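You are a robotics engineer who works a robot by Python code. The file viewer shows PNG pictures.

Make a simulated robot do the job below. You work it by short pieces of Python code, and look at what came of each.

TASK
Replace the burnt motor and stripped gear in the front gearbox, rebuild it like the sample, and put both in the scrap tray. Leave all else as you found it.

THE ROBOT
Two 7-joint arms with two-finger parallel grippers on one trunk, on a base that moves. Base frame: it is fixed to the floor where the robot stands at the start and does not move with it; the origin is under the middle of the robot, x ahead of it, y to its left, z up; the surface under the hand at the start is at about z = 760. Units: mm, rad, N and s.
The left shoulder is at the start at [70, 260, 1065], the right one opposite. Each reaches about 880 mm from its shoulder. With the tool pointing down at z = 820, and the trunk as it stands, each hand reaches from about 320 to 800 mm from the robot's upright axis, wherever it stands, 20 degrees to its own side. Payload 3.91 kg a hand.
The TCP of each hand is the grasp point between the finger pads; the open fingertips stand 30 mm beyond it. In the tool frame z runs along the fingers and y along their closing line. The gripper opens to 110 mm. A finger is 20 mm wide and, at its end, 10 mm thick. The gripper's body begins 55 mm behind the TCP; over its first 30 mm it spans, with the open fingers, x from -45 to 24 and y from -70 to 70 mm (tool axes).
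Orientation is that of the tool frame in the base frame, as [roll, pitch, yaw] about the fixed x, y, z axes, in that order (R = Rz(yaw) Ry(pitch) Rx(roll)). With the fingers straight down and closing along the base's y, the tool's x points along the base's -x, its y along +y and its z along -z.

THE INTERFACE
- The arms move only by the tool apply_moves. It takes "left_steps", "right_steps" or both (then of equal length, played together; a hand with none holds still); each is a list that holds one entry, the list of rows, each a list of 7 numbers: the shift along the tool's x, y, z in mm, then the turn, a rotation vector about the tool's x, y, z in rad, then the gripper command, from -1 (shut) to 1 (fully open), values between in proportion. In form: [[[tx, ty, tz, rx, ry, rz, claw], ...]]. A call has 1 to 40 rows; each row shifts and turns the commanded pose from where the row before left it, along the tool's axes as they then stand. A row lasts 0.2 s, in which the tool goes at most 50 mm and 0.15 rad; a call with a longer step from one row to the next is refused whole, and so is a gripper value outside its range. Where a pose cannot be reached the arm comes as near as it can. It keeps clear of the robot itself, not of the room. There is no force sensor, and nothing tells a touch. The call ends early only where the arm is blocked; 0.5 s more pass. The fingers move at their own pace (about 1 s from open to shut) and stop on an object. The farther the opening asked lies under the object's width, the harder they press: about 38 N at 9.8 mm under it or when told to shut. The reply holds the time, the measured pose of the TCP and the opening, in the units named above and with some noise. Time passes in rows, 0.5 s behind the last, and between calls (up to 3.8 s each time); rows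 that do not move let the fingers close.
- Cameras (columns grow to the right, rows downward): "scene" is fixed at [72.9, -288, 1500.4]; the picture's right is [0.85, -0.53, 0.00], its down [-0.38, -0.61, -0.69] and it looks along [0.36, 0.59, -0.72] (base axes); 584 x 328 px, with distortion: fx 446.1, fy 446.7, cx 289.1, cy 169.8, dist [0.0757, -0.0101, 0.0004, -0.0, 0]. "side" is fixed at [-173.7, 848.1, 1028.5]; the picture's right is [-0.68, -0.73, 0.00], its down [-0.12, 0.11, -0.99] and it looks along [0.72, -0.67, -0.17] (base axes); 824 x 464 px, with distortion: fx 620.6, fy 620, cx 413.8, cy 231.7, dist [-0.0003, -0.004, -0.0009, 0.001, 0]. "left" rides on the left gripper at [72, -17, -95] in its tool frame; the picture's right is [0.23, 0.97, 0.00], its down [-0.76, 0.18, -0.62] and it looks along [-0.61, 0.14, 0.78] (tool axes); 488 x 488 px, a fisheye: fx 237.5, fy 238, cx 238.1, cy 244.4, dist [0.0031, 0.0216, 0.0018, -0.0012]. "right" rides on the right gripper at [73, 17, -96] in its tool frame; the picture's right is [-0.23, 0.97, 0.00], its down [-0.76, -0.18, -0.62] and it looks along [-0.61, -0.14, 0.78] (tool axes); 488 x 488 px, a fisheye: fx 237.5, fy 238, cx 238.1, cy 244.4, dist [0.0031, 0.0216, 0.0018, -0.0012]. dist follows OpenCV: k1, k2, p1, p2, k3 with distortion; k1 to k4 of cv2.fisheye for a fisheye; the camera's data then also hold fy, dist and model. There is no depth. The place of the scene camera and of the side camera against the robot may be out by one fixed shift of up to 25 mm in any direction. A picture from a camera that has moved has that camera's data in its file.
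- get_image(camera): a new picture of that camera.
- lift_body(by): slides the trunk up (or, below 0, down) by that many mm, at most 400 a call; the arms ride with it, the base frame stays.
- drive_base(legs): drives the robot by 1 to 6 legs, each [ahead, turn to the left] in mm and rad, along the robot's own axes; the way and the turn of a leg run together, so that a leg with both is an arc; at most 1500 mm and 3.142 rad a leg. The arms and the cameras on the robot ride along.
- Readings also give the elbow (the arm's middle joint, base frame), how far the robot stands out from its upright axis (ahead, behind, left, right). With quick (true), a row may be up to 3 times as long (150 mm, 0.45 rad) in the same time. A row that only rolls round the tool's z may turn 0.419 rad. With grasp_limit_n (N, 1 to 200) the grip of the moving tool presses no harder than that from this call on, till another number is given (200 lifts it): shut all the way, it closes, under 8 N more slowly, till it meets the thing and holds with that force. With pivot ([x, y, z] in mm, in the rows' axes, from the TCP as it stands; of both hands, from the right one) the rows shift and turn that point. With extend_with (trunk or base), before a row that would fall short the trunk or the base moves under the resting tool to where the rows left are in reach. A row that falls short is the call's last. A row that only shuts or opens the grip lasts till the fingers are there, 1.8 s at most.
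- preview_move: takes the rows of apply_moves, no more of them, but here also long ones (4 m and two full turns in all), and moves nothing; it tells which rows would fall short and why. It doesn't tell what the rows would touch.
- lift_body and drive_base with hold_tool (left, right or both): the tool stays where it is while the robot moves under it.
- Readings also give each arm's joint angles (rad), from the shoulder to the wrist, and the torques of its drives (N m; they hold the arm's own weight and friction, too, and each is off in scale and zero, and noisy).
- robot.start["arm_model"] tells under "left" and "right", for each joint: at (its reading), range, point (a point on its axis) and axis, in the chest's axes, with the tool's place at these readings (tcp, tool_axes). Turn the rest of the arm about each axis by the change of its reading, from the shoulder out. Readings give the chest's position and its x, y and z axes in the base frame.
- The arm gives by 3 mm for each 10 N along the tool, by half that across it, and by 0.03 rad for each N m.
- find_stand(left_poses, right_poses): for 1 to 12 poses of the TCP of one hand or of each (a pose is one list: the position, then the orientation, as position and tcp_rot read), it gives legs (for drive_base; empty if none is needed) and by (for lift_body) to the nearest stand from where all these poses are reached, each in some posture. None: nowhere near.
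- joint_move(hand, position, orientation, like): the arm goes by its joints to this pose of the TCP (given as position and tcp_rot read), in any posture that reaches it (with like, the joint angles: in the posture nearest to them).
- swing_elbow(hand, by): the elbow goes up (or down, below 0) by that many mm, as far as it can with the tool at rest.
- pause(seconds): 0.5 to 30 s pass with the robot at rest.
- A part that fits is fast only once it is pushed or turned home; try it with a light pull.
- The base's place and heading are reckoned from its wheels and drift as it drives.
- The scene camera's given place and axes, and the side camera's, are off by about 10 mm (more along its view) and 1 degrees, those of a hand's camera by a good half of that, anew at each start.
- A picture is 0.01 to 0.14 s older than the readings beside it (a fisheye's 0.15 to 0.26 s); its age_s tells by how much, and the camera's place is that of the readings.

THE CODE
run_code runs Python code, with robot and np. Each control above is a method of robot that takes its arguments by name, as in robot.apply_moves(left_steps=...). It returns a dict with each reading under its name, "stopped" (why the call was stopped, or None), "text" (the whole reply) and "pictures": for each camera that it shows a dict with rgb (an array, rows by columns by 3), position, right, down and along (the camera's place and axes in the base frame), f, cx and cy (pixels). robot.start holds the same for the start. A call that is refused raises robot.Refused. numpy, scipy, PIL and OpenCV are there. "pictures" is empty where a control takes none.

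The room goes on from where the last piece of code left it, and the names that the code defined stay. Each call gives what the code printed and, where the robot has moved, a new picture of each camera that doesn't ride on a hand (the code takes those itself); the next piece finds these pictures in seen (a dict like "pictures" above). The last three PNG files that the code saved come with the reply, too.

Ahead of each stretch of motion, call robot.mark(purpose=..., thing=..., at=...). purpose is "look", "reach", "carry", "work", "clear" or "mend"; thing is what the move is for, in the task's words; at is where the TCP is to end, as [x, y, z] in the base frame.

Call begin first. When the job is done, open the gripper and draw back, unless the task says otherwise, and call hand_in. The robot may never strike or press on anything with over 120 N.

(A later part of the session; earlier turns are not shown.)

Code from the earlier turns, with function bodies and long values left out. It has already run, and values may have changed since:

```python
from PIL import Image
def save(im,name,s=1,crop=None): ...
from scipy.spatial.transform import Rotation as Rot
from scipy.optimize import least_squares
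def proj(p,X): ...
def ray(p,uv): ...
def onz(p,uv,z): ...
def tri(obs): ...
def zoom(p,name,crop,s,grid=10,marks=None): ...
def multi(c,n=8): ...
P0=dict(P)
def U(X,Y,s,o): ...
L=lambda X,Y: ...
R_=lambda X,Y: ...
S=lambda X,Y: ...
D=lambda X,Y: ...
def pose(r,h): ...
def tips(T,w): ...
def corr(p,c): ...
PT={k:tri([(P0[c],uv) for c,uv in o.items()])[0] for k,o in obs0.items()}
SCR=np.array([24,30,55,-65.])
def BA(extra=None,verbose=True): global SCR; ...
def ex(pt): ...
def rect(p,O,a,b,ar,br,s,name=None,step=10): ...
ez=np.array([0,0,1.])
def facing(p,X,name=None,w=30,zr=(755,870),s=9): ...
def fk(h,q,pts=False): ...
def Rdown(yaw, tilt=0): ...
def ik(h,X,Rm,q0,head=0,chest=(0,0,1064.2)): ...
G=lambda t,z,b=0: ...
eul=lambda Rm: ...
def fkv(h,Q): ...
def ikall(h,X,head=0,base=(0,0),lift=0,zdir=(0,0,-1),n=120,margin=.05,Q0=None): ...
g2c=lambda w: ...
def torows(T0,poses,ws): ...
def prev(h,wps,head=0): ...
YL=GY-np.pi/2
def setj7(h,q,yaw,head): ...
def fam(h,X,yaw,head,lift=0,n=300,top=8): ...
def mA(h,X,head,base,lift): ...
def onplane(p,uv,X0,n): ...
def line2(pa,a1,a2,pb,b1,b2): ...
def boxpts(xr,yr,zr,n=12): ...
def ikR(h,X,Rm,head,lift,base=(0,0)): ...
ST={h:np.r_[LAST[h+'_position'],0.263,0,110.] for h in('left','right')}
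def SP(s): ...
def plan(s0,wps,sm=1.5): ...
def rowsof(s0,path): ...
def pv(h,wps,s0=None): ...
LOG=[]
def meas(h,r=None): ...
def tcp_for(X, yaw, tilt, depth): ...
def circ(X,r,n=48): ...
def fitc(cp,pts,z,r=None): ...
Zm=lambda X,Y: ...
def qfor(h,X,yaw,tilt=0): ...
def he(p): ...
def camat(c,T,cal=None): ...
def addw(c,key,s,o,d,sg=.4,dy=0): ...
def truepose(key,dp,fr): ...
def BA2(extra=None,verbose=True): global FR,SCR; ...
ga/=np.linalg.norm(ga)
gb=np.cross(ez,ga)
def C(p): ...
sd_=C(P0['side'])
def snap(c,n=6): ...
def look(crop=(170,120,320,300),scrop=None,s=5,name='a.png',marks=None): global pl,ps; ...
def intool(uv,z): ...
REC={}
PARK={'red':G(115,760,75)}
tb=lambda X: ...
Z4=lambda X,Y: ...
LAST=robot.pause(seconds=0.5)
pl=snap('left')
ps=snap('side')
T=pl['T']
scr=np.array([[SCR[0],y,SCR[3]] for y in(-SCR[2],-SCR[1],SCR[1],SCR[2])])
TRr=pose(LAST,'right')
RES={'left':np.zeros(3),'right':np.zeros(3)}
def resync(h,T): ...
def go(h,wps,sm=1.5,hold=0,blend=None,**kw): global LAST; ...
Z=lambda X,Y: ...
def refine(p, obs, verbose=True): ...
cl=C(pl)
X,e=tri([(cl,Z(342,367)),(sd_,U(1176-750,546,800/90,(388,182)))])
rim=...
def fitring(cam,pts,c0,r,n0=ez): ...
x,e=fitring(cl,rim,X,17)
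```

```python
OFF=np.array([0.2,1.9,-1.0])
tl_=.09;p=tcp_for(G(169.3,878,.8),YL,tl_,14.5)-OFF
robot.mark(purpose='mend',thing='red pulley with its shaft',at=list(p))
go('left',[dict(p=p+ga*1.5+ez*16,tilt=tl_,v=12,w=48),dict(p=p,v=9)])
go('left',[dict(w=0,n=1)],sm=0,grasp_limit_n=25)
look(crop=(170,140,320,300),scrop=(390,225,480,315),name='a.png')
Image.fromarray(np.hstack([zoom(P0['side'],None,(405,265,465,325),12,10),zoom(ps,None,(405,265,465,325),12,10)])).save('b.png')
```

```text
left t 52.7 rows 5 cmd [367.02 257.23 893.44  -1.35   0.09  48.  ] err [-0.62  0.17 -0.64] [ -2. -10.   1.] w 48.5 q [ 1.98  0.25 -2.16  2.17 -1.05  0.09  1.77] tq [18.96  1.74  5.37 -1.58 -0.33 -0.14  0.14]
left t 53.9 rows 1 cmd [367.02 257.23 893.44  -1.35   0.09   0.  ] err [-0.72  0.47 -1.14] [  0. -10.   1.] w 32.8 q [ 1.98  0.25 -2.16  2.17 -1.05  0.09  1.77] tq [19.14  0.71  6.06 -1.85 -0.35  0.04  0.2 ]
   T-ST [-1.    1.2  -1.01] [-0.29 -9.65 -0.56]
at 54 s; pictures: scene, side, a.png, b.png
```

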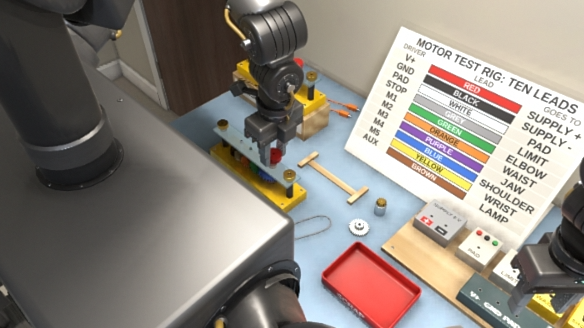

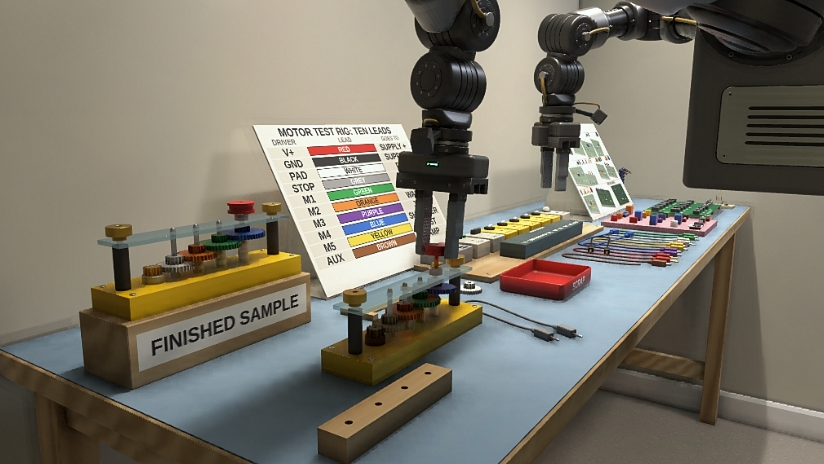

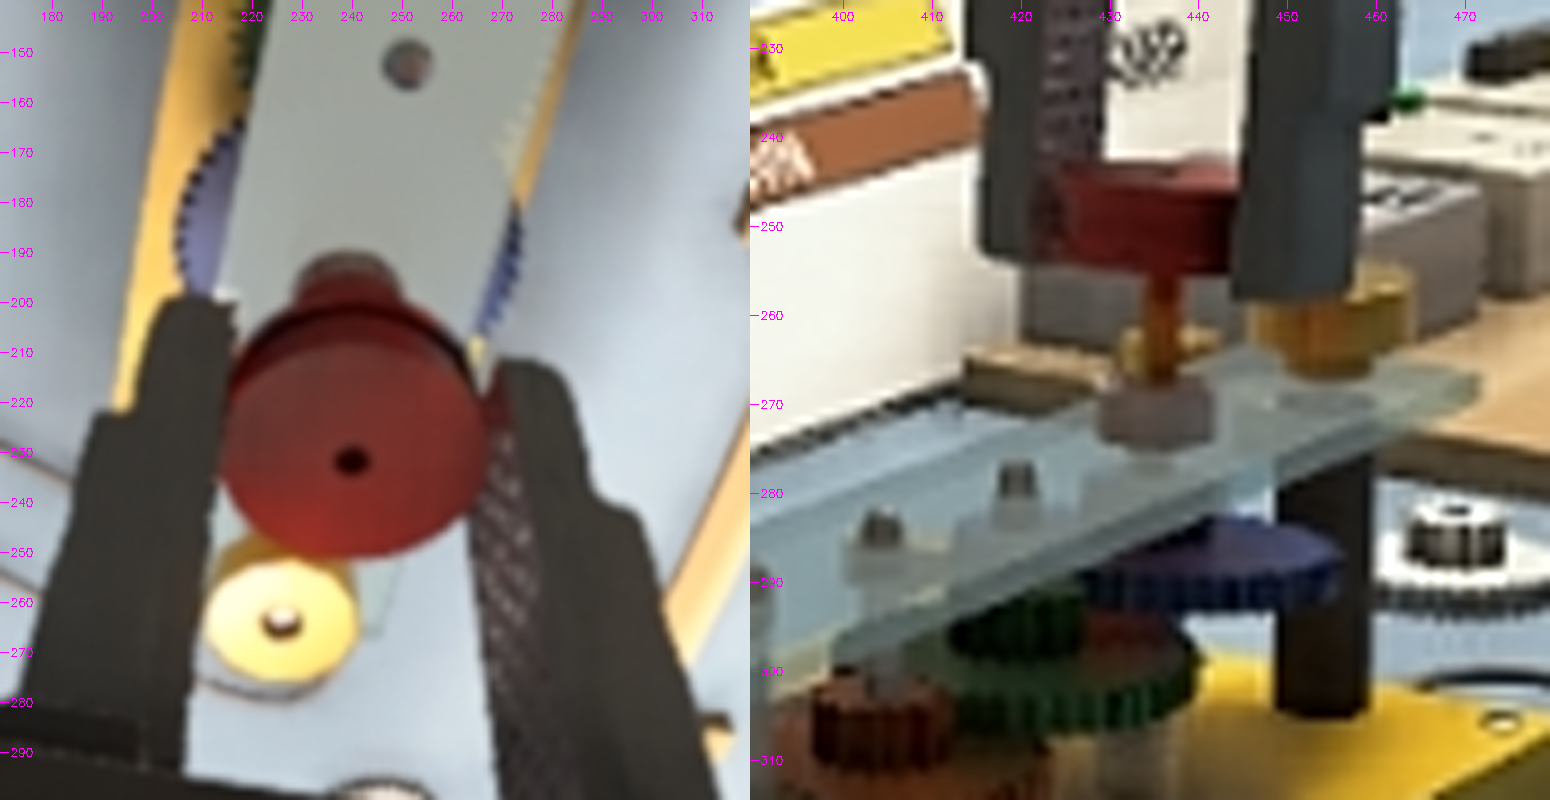

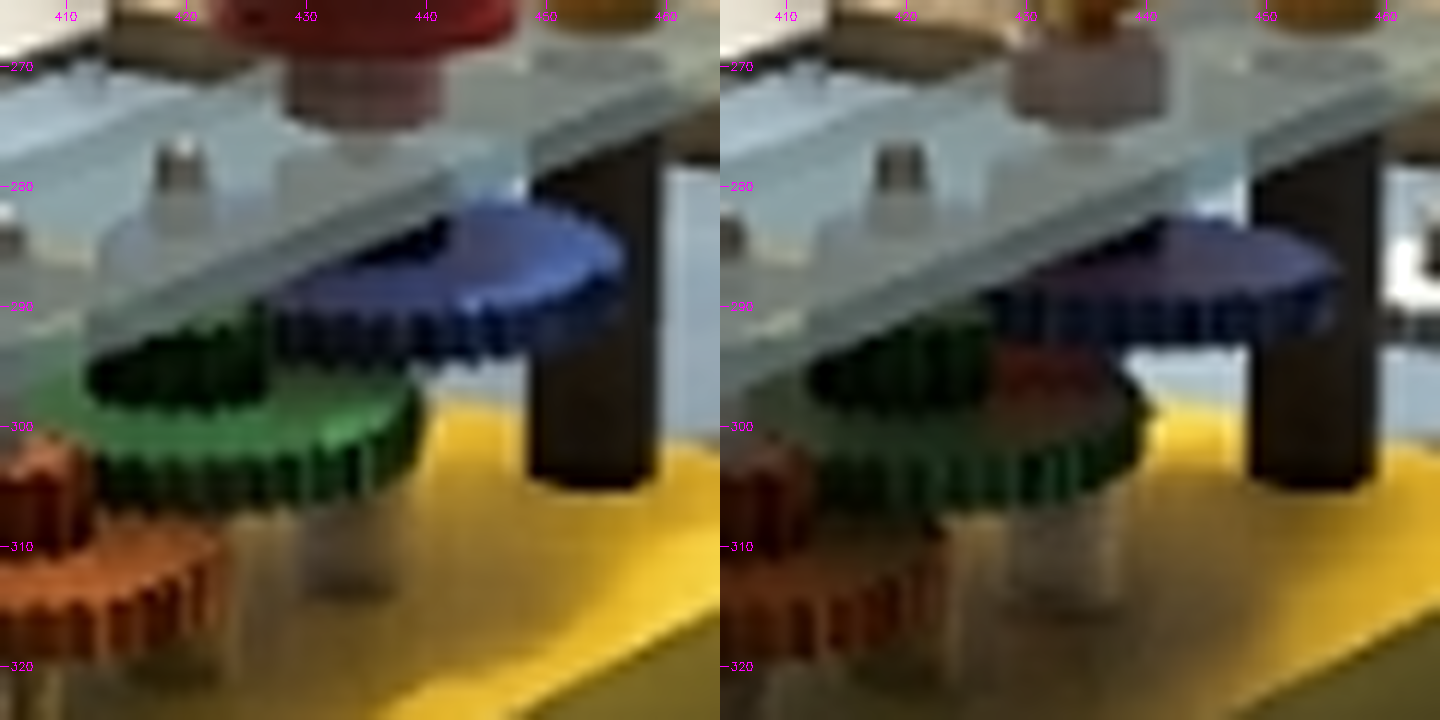

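```python
refine(pl,[(PT['t3'],Z(407,65)),(PT['nutR'],Z(283,622))])
OFF=np.array([-.1,1.4,-1.0])
RES['left']=np.array([0,-.006,0])
p=G(165,894,0)-OFF
robot.mark(purpose='work',thing='red pulley with its shaft',at=list(p+[0,0,50]))
go('left',[dict(p=p,tilt=0,n=3),dict(d=(0,0,26),v=6)],blend=(0,4),sm=1)
look(crop=(170,140,320,300),scrop=(385,205,495,315),name='a.png')
```

```text
refine [ 0.58  0.71 -0.19  0.22 -0.11 -0.5 ] res [ 0.31  0.1  -0.26 -0.2 ] true-ST [-0.42  1.91 -1.2 ]
left t 56.1 rows 9 cmd [365.31 263.02 921.    -1.35   0.     0.  ] err [ 0.39  1.58 -1.6 ] [-3. -0. -0.] w 32.8 q [ 2.04  0.35 -2.13  2.2  -1.    0.14  1.72] tq [19.6   0.09  5.88 -2.08 -0.18 -0.03  0.25]
   T-ST [-0.1   1.65 -2.4 ] [-3.39  0.31 -0.94]
at 56 s; pictures: scene, side, a.png
```

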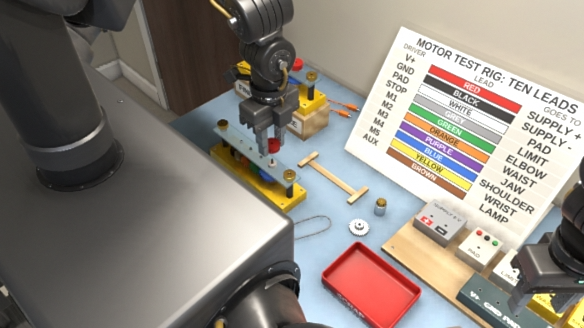

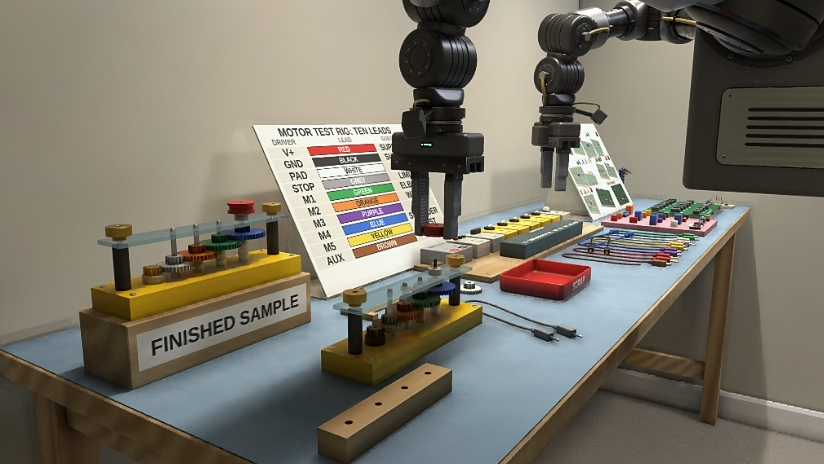

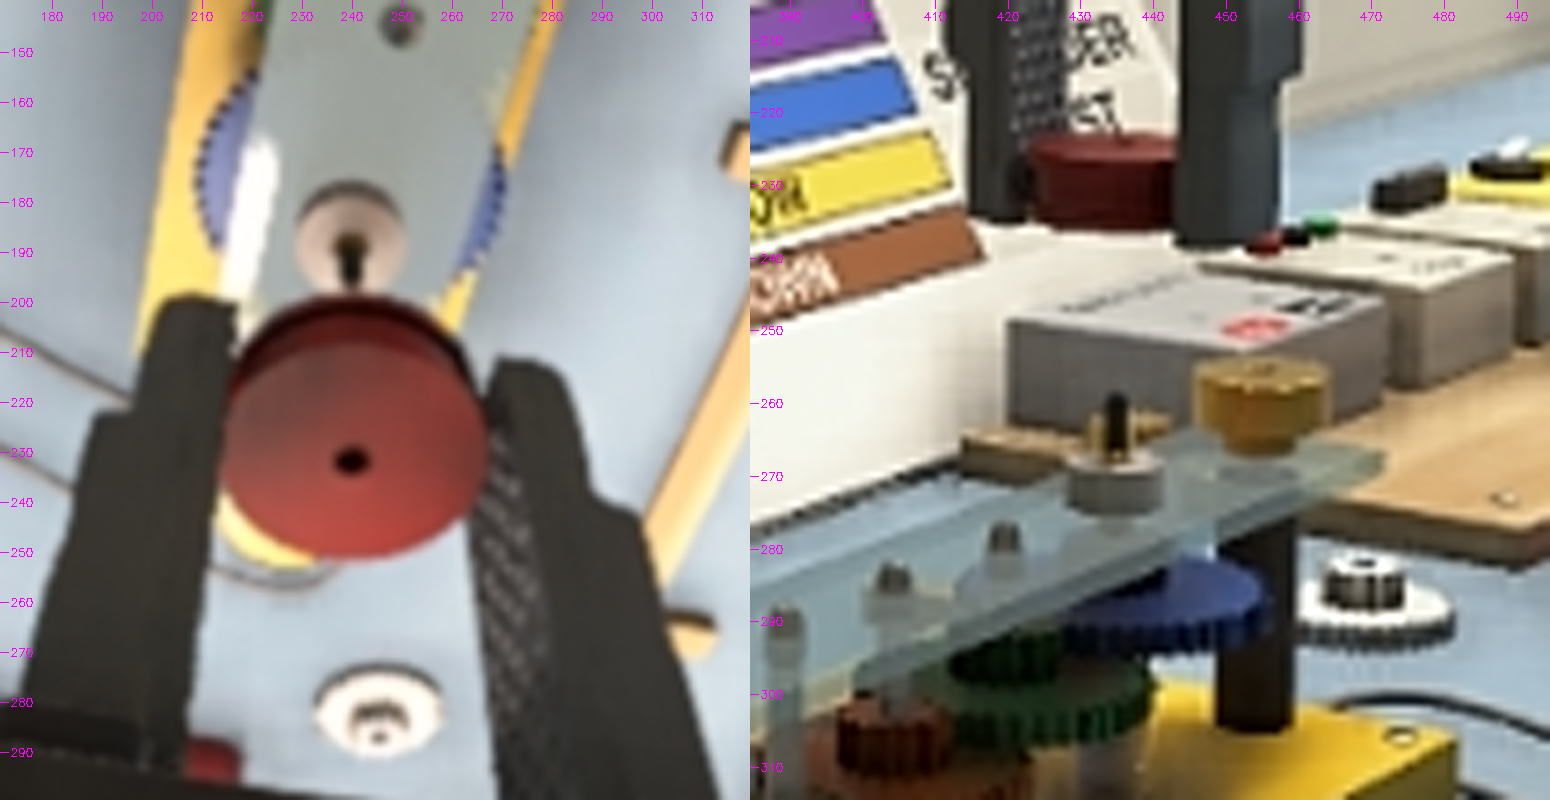

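```python
ps=snap('side',12);pl=snap('left',12)
Image.fromarray(np.hstack([facing(P0['side'],G(165,0),w=35,zr=(775,875),s=10),facing(ps,G(165,0),w=35,zr=(775,875),s=10)])).save('a.png')
zoom(pl,'b.png',(200,130,290,220),10,10)
```

```text
at 56 s; pictures: a.png, b.png
```

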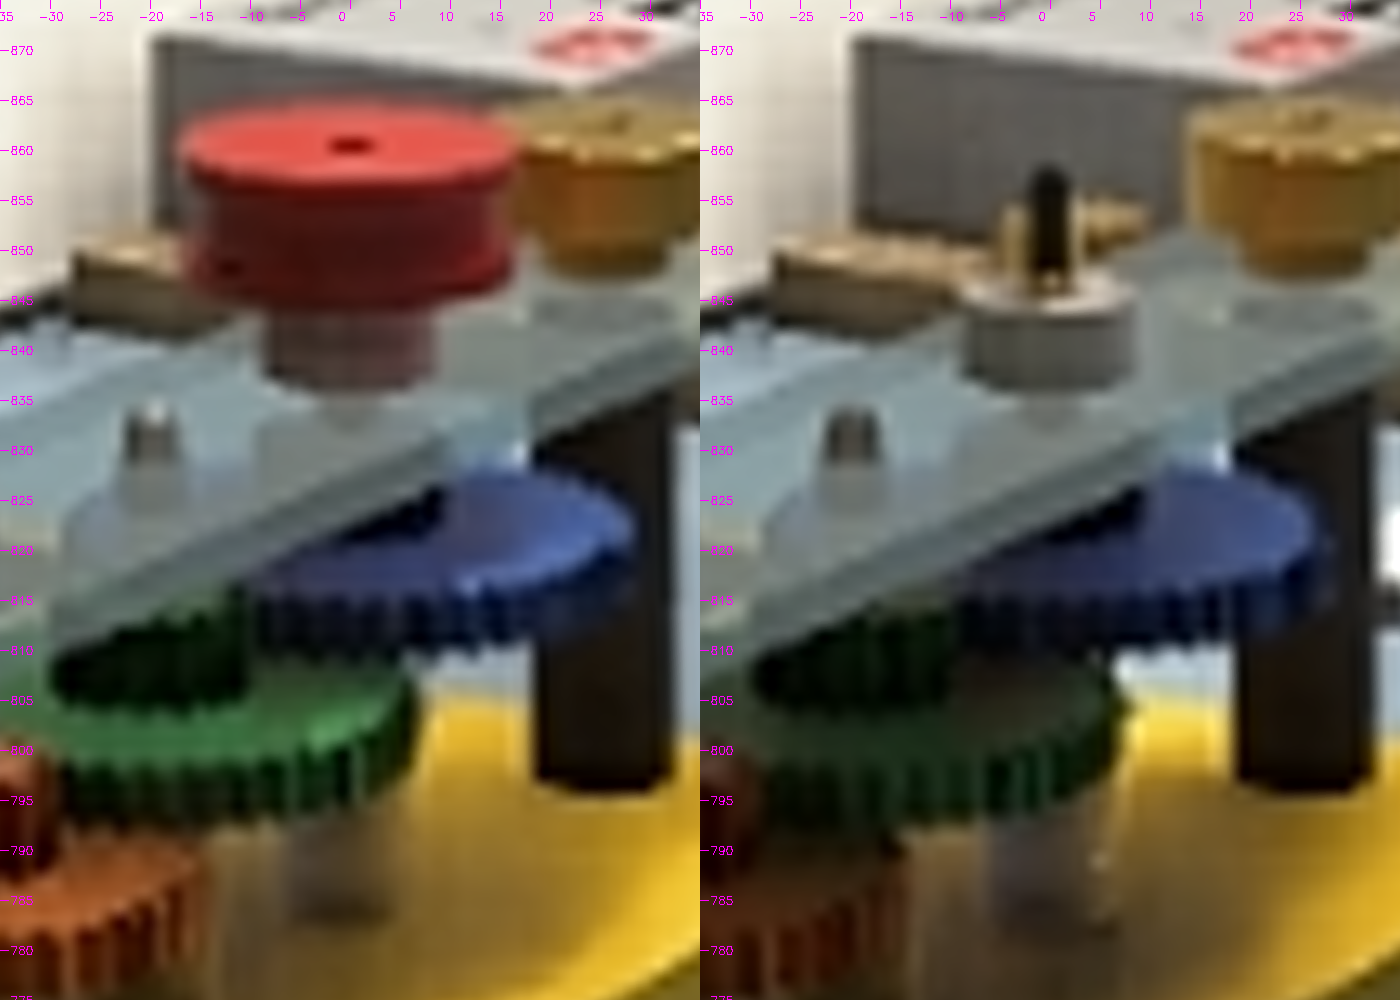

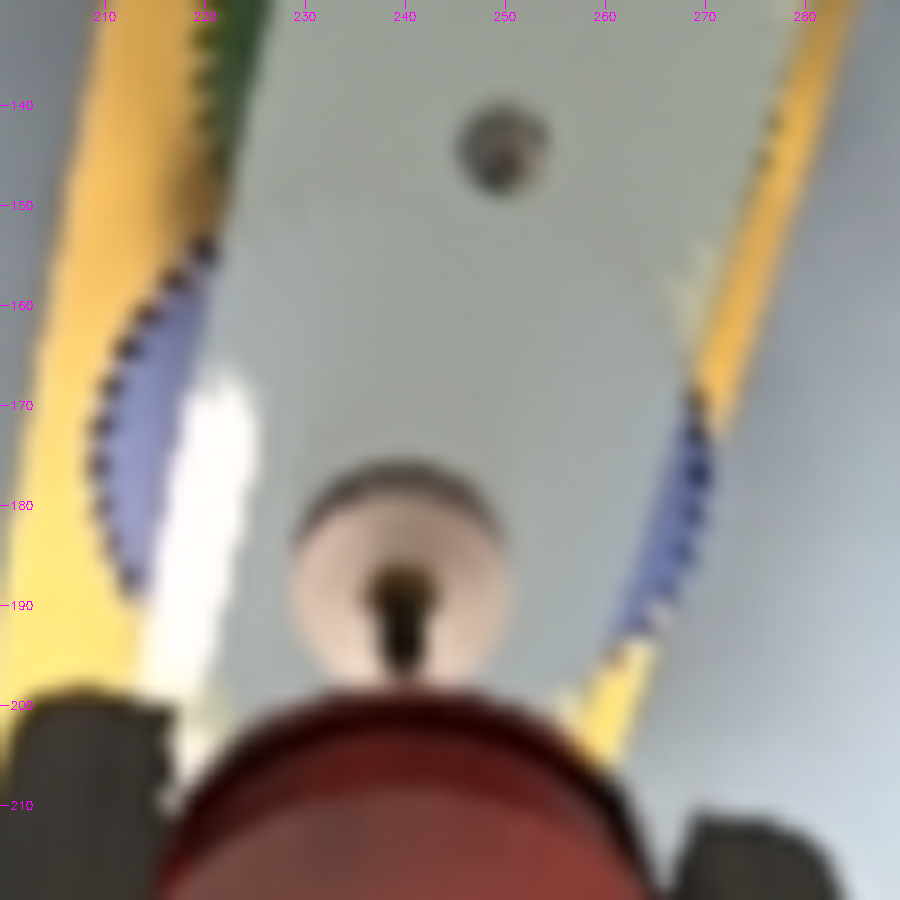

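```python
Z=lambda X,Y:U(X,Y,10,(200,130))
refine(pl,[(PT['t3'],Z(502,148))]);print(tb(onz(C(pl),Z(401,592),846)))
OFF=np.array([-.2,1.3,-1.3])
p=PARK['red']+[0,0,31]-OFF
robot.mark(purpose='carry',thing='red pulley',at=list(p))
go('left',[dict(p=p+[0,0,115],v=30),dict(p=p+[0,0,25],v=32),dict(p=p+[0,0,3],v=12)])
look(crop=(120,100,340,300),s=4.5)
```

```text
refine [ 0.65 -0.09  0.05 -0.01 -0.11 -0.05] res [0.07 0.05] true-ST [ 0.56  1.55 -2.35]
[165.55   0.38 846.  ]
left t 58.4 rows 10 cmd [427.56 328.41 795.3   -1.35   0.     0.  ] err [ 0.14  2.59 -1.  ] [-3. -0. -0.] w 32.8 q [ 1.72  0.42 -2.2   1.81 -0.99  0.01  1.3 ] tq [22.36  0.56  6.19 -1.11 -0.07 -0.13  0.2 ]
   T-ST [ 0.11  2.99 -1.54] [-2.81  0.25 -0.18]
at 58 s; pictures: scene, side, a.png
```

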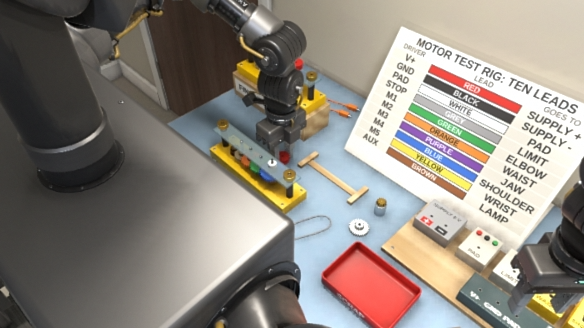

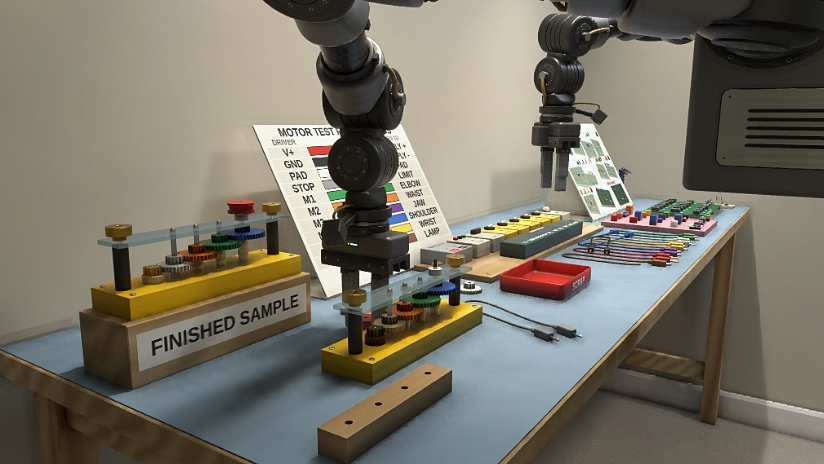

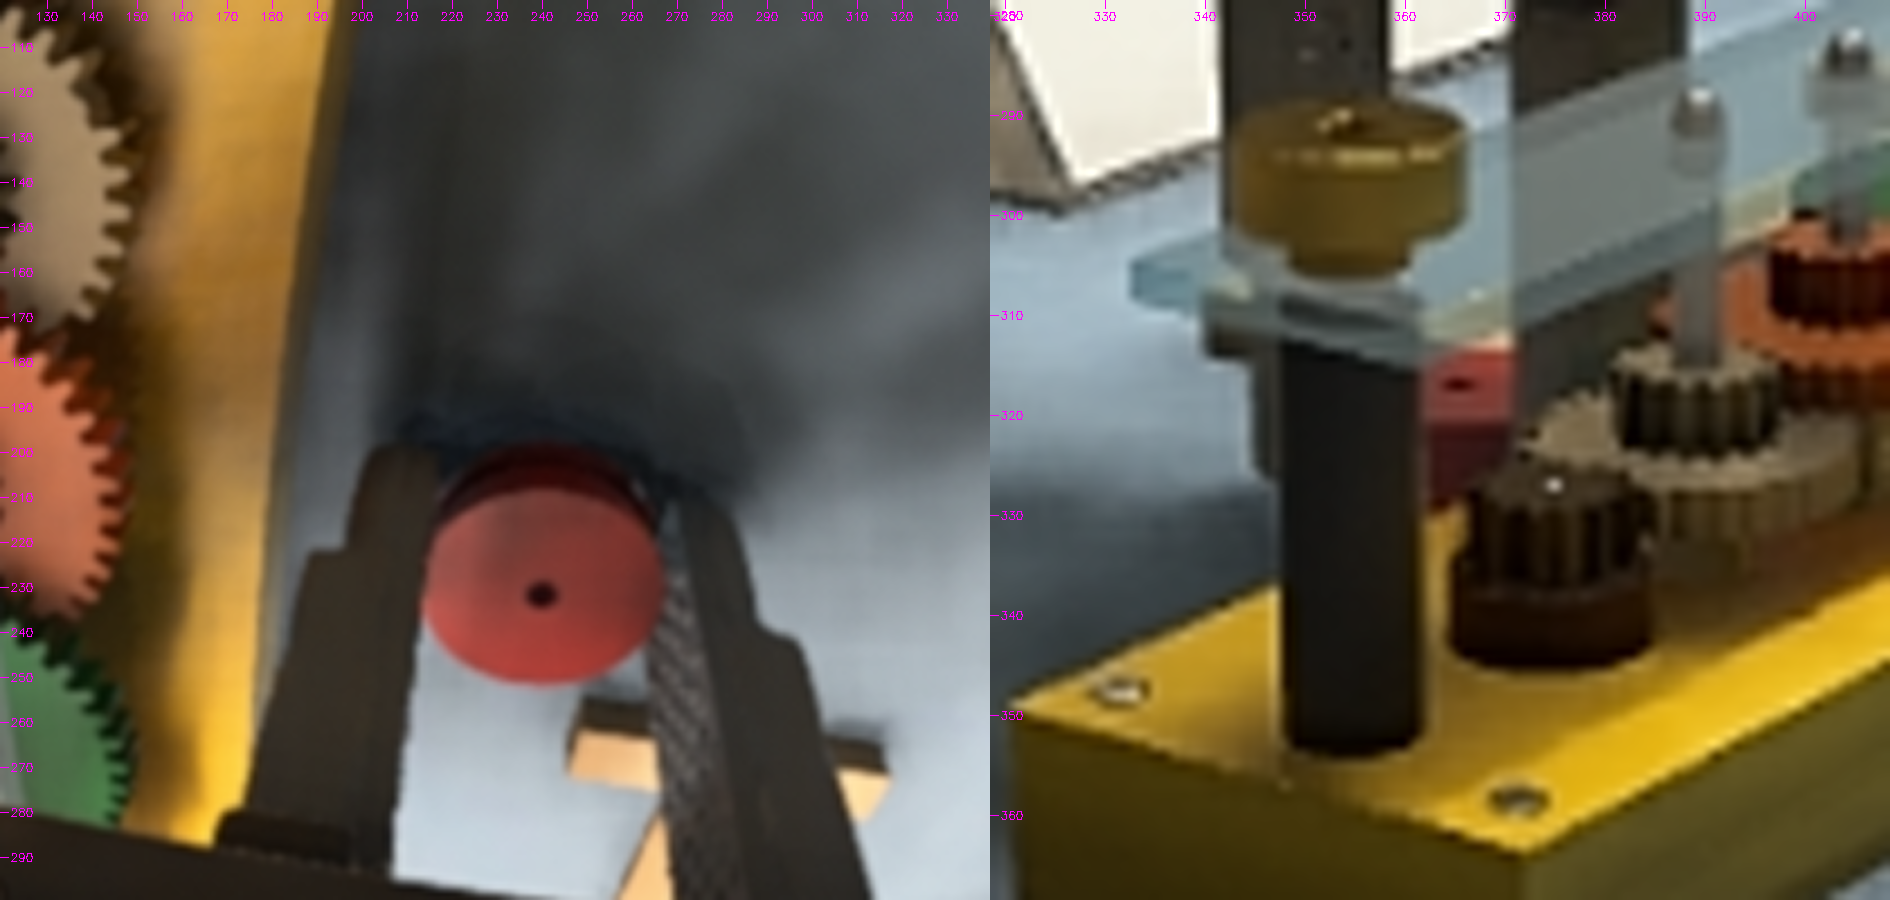

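```python
go('left',[dict(d=(0,0,-3.6),v=3)],sm=1)
robot.mark(purpose='clear',thing='red pulley',at=list(ST['left'][:3]+[0,0,100]))
go('left',[dict(w=46,n=1)],sm=0)
look(crop=(170,150,320,300),name='a.png');REC['red']['park']=dict(ST=ST['left'].copy(),pl=pl)
robot.mark(purpose='reach',thing='spacer on the output shaft',at=list(G(165.2,869.5)))
go('left',[dict(z=885,v=30),dict(p=G(165.2,905)-OFF,v=28,w=34),dict(p=G(165.2,888)-OFF,v=12)])
look(crop=(170,120,320,280),name='b.png');print(LAST['chest position'])
```

```text
left t 59.2 rows 3 cmd [427.56 328.41 791.7   -1.35   0.     0.  ] err [ 0.04  1.09 -0.9 ] [-3. -0. -0.] w 32.8 q [ 1.72  0.42 -2.2   1.8  -0.99  0.01  1.3 ] tq [21.65  0.02  6.29 -1.16 -0.12 -0.08  0.22]
left t 60.0 rows 1 cmd [427.56 328.41 791.7   -1.35   0.    46.  ] err [ 0.24  0.99 -1.1 ] [-1.  0. -0.] w 45.8 q [ 1.72  0.41 -2.2   1.8  -0.99  0.01  1.3 ] tq [22.02 -0.04  6.73 -1.15 -0.15  0.    0.21]
   T-ST [-0.28  1.26 -0.83] [-1.62 -0.2  -0.2 ]
left t 62.5 rows 10 cmd [365.45 262.93 889.3   -1.35   0.    34.  ] err [-0.45  0.37 -0.6 ] [-1.  0.  2.] w 34.6 q [ 1.9   0.38 -2.04  2.18 -1.12  0.06  1.7 ] tq [19.62  0.43  6.6  -1.17 -0.13  0.02  0.22]
   T-ST [-0.18  0.38 -0.25] [-1.45  1.57  1.62]
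[0.4, 0.3, 1153.0]
at 63 s; pictures: scene, side, a.png, b.png
```

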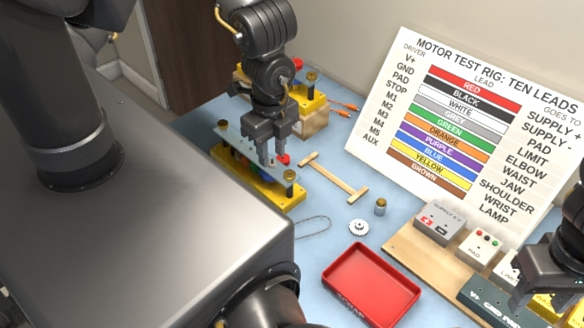

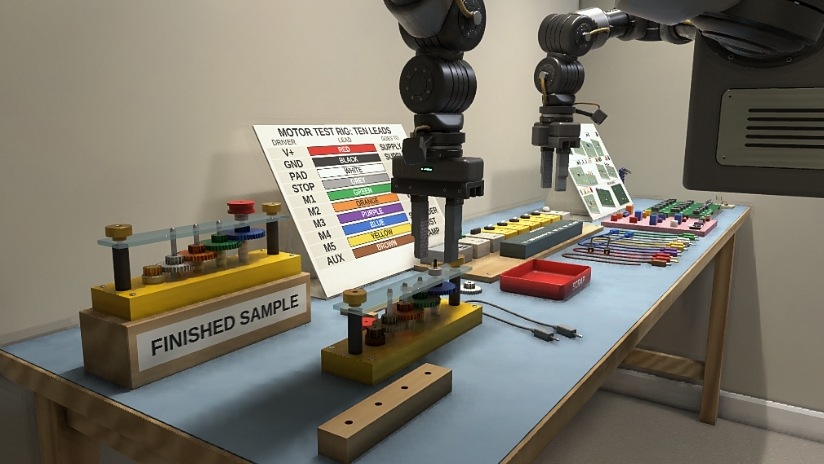

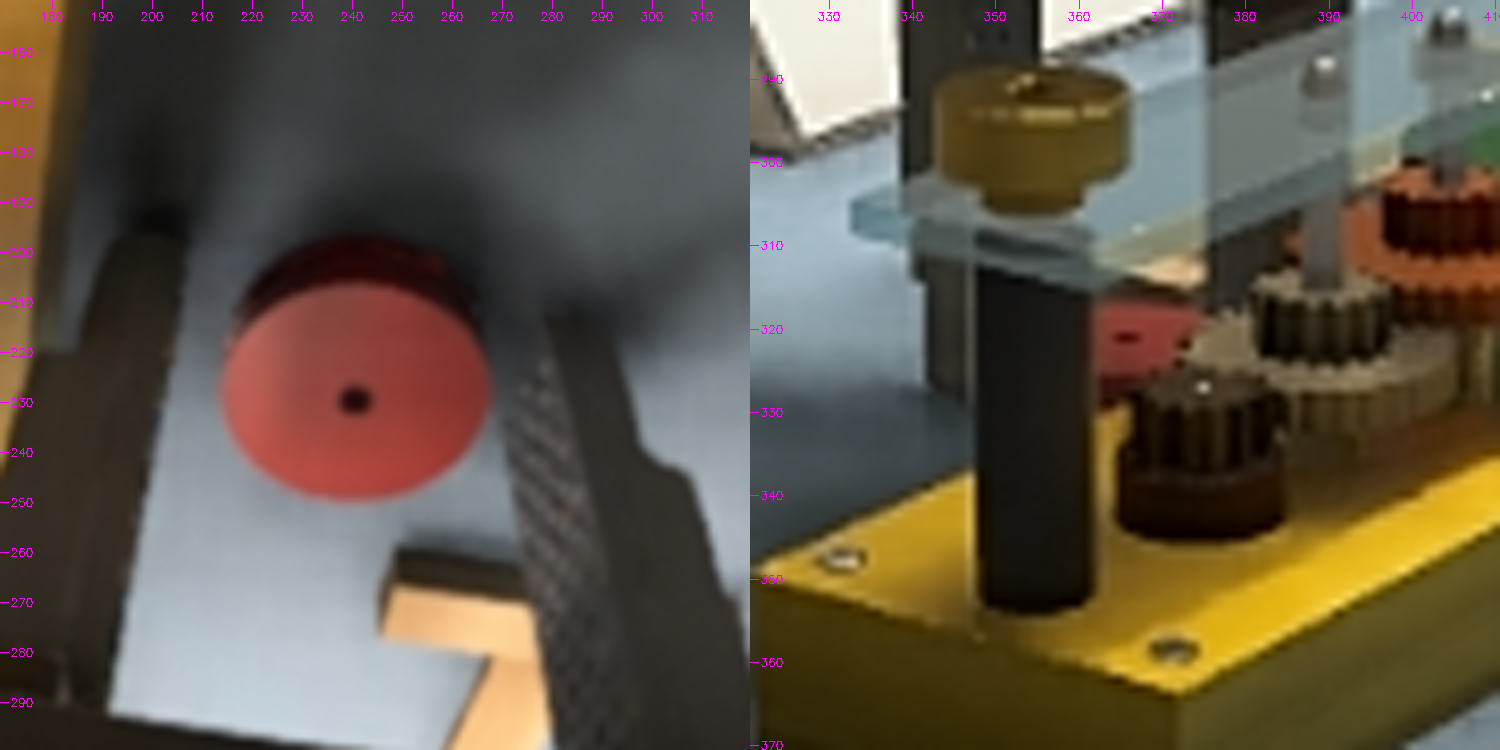

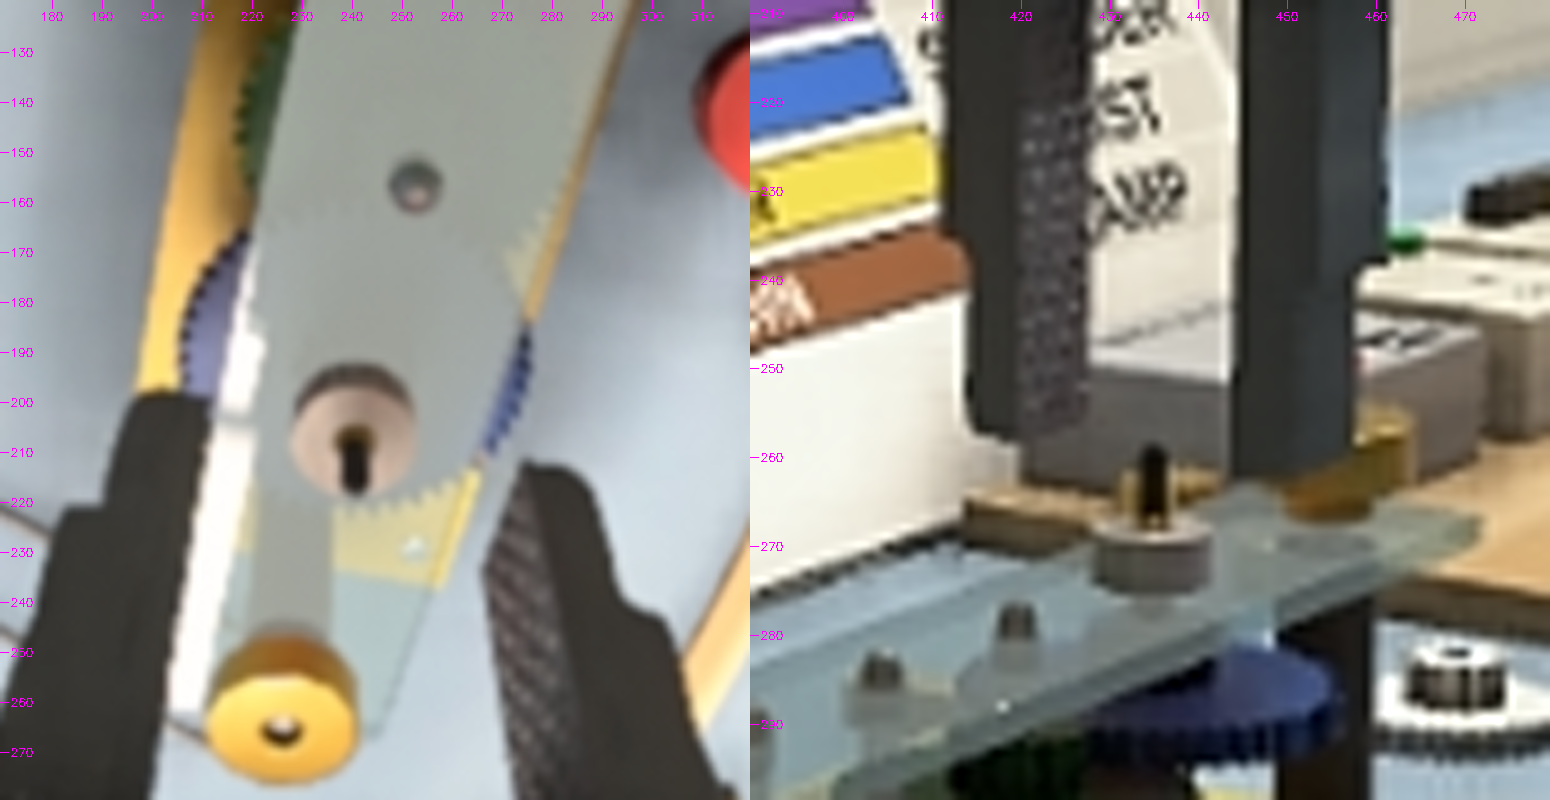

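```python
Z=lambda X,Y:U(X,Y,5,(170,120))
def toolfit(pts,z,r=None): return fitc(camat('left',(np.zeros(3),np.eye(3))),pts,z,r)
refine(pl,[(PT['t3'],Z(415,186)),(PT['nutR'],Z(282,731)),(PT['sFR'],Z(414,547))])
c,e=fitc(C(pl),[Z(*u) for u in[(292,440),(305,400),(352,381),(400,402),(414,440),(395,480),(352,496),(308,478)]],846);print(c,e,tb(np.r_[c[:2],846]))
print(tb(onz(C(pl),Z(354,487),857)))
def aim(X,z,x=0,y=-.3):
    # command that puts world point X (seen in pl) at tool (x,y), with the TCP at true height z
    t,A=pl.get('Tb',pl['T']);off=t-pl['ST'][:3];A0=SP(pl['ST'])[1]
    q=np.r_[X[0],X[1],z]-A0[:,0]*x-A0[:,1]*y
    return q-off
p=aim(c,869.2)
robot.mark(purpose='reach',thing='spacer on the output shaft',at=list(p))
go('left',[dict(p=p+[0,0,8],v=8,w=30),dict(p=p,v=6)])
go('left',[dict(w=0,n=1)],sm=0,grasp_limit_n=15)
look(crop=(180,160,310,280),s=6,name='a.png');REC['spacer']=dict(ST=ST['left'].copy(),pl=pl,ps=ps,w=LAST['left_grip_width'])
robot.mark(purpose='work',thing='spacer on the output shaft',at=list(p+[0,0,28]))
go('left',[dict(d=(0,0,10),v=5),dict(d=(0,0,18),v=8)],sm=1)
look(crop=(180,160,310,280),s=6,name='b.png',scrop=(390,220,480,310))
```

```text
refine [ 0.17  1.02 -0.59 -0.01 -0.41 -0.23] res [ 0.07  0.05 -0.12 -0.73  0.15  0.58] true-ST [-0.01  1.4  -0.84]
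[365.33 264.     9.12] 0.5271382535792721 [165.44   0.03 846.  ]
[166.17   0.32 857.  ]
left t 64.1 rows 5 cmd [365.63 262.67 870.04  -1.35   0.    30.  ] err [ 0.27  0.83 -2.24] [-2.  4. -0.] w 30.1 q [ 1.85  0.37 -2.05  2.16 -1.11  0.02  1.69] tq [20.32  0.93  6.65 -1.04 -0.06 -0.07  0.21]
left t 65.6 rows 1 cmd [365.63 262.67 870.04  -1.35   0.     0.  ] err [ 0.17  1.03 -2.14] [-4.  2.  1.] w 16.9 q [ 1.85  0.37 -2.05  2.16 -1.11  0.01  1.69] tq [19.78  0.33  6.36 -1.6  -0.21  0.06  0.15]
   T-ST [-0.02  0.77 -1.64] [-3.7   0.3   0.68]
left t 67.2 rows 6 cmd [365.63 262.67 898.04  -1.35   0.     0.  ] err [-0.73  1.33 -1.04] [-4.  2.  1.] w 16.9 q [ 1.91  0.38 -2.02  2.19 -1.13  0.08  1.7 ] tq [19.65  1.06  6.53 -1.67 -0.17  0.03  0.21]
   T-ST [-0.63  1.44 -1.19] [-4.28 -0.07 -0.18]
at 67 s; pictures: scene, side, a.png, b.png
```

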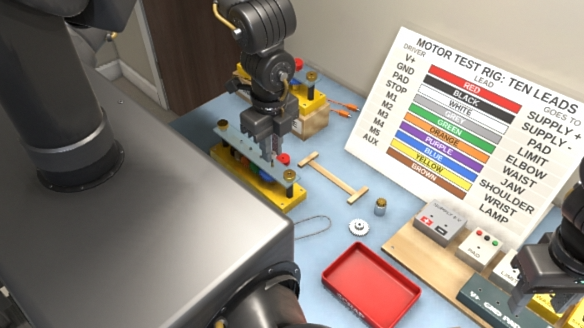

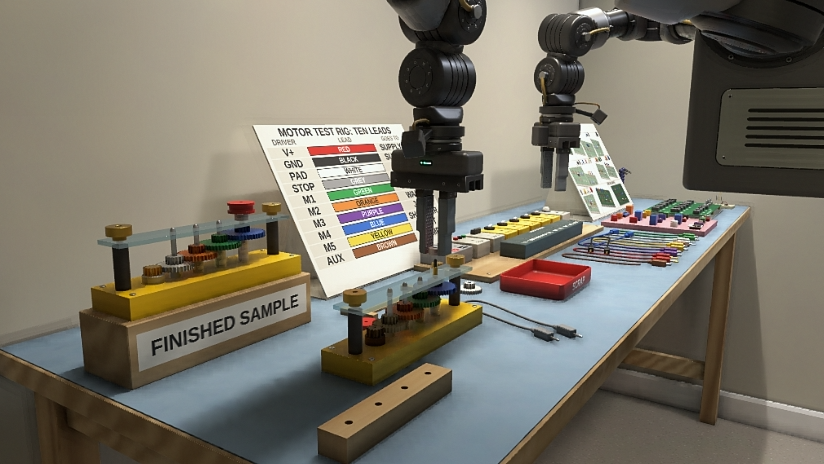

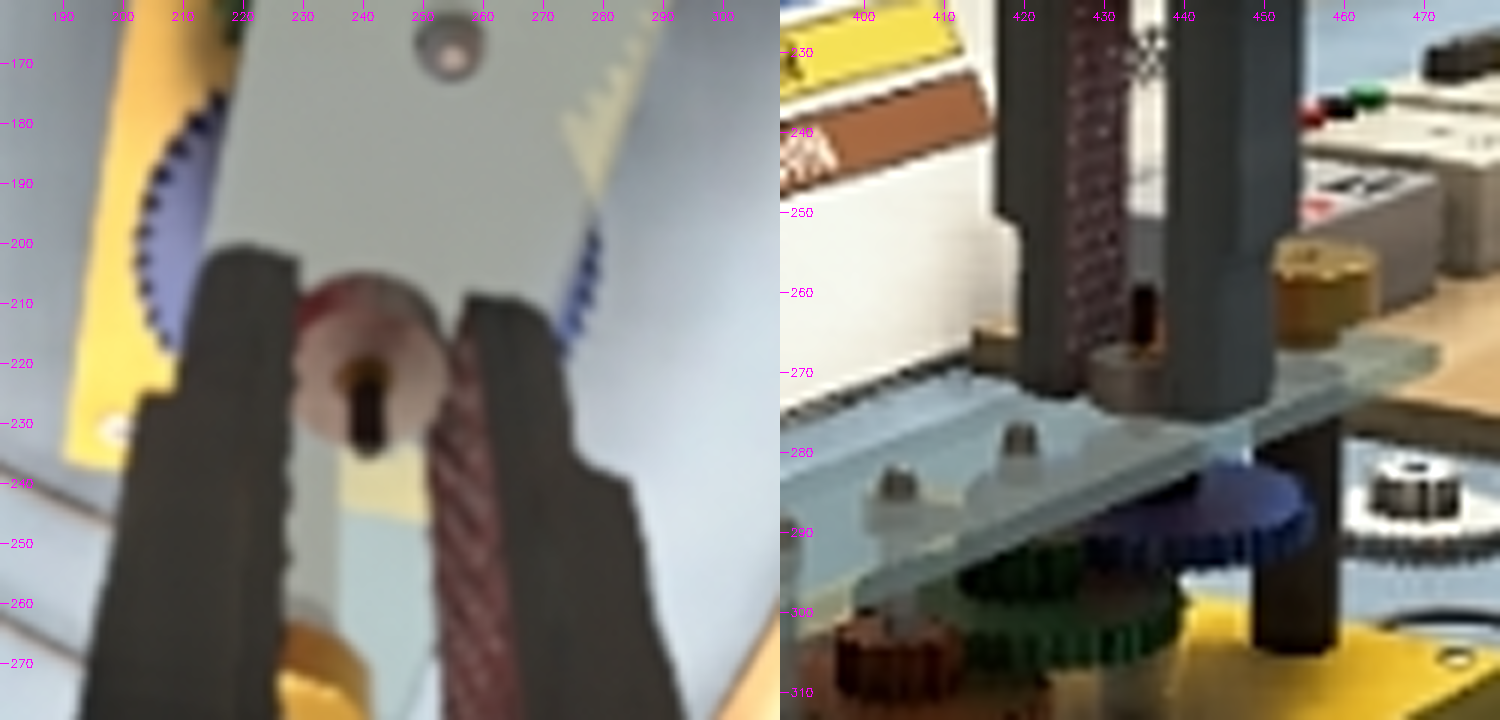

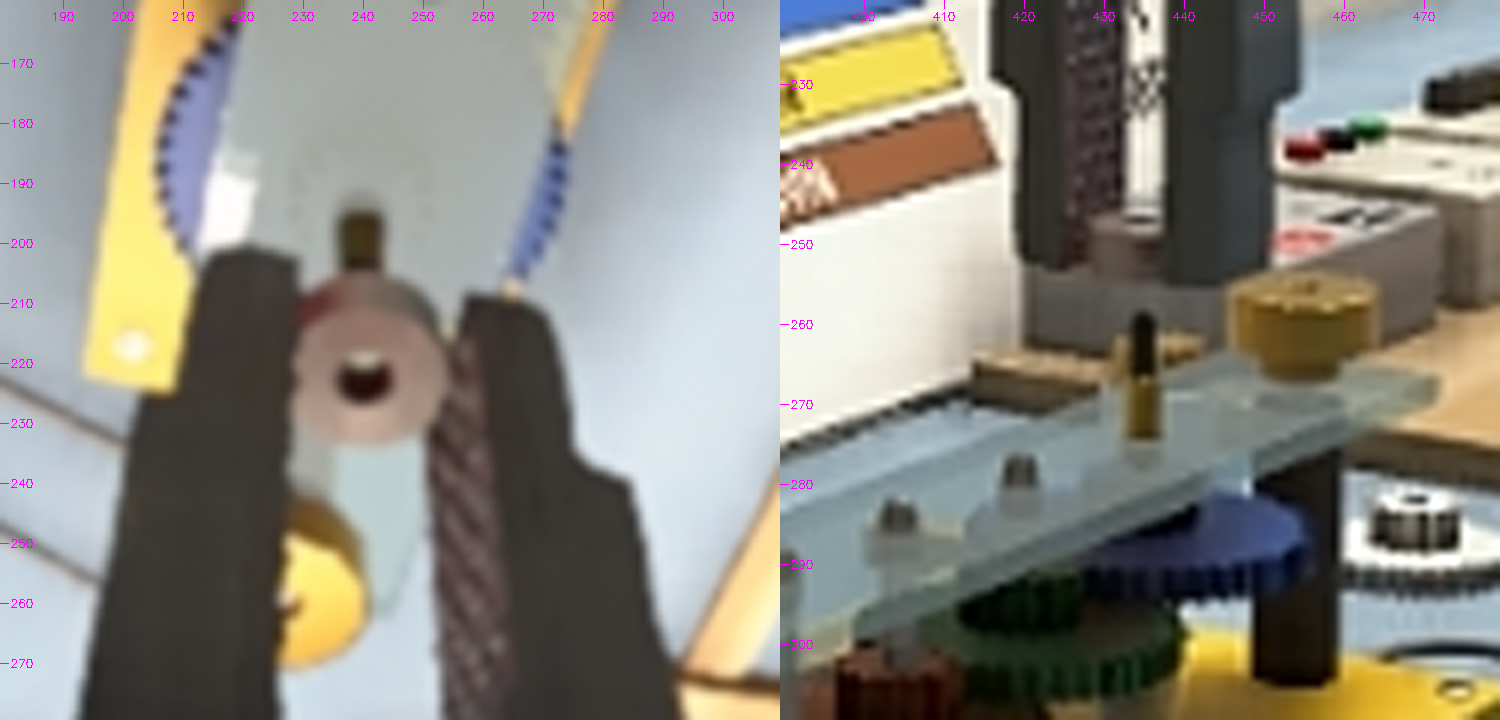

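```python
OFF=np.array([-.2,1.1,-1.1])
def park(name,t,b,ztcp,w,zc=None,thing=None,crop=(170,150,320,300)):
    p=G(t,ztcp,b)-OFF;PARK[name]=G(t,760,b);thing=thing or name
    zc=zc or ST['left'][2]
    robot.mark(purpose='carry',thing=thing,at=list(p))
    go('left',[dict(p=np.r_[p[:2],zc],v=32),dict(p=p+[0,0,22],v=32),dict(p=p+[0,0,4],v=12),dict(p=p,v=3.5)],sm=1.3)
    robot.mark(purpose='clear',thing=thing,at=list(p+[0,0,90]))
    go('left',[dict(w=w,n=1)],sm=0)
    look(crop=crop,name='a.png');REC.setdefault(name,{})['park']=dict(ST=ST['left'].copy(),pl=pl)
park('spacer',190,66,790.4,30,thing='spacer')
q7=qfor('left',G(217.2,872),YL)[0][6];print(q7)
```

```text
left t 69.0 rows 9 cmd [435.29 253.46 791.5   -1.35   0.     0.  ] err [-0.59  0.54  5.8 ] [-22.  15.  -5.] w 16.9 q [ 1.69  0.26 -2.12  1.78 -1.02  0.03  1.43] tq [15.86 -0.01  3.9  -1.89  0.33 -1.35  0.37]
left t 69.8 rows 1 cmd [435.29 253.46 791.5   -1.35   0.    30.  ] err [-0.69  0.64  5.7 ] [-19.  19.  -6.] w 30.0 q [ 1.69  0.26 -2.12  1.78 -1.03  0.04  1.43] tq [16.07 -0.4   3.68 -2.83  0.34 -1.67  0.48]
   T-ST [-0.43  0.77  5.77] [-19.88  18.12  -5.68]
1.789728875484933
at 70 s; pictures: scene, side, a.png
```

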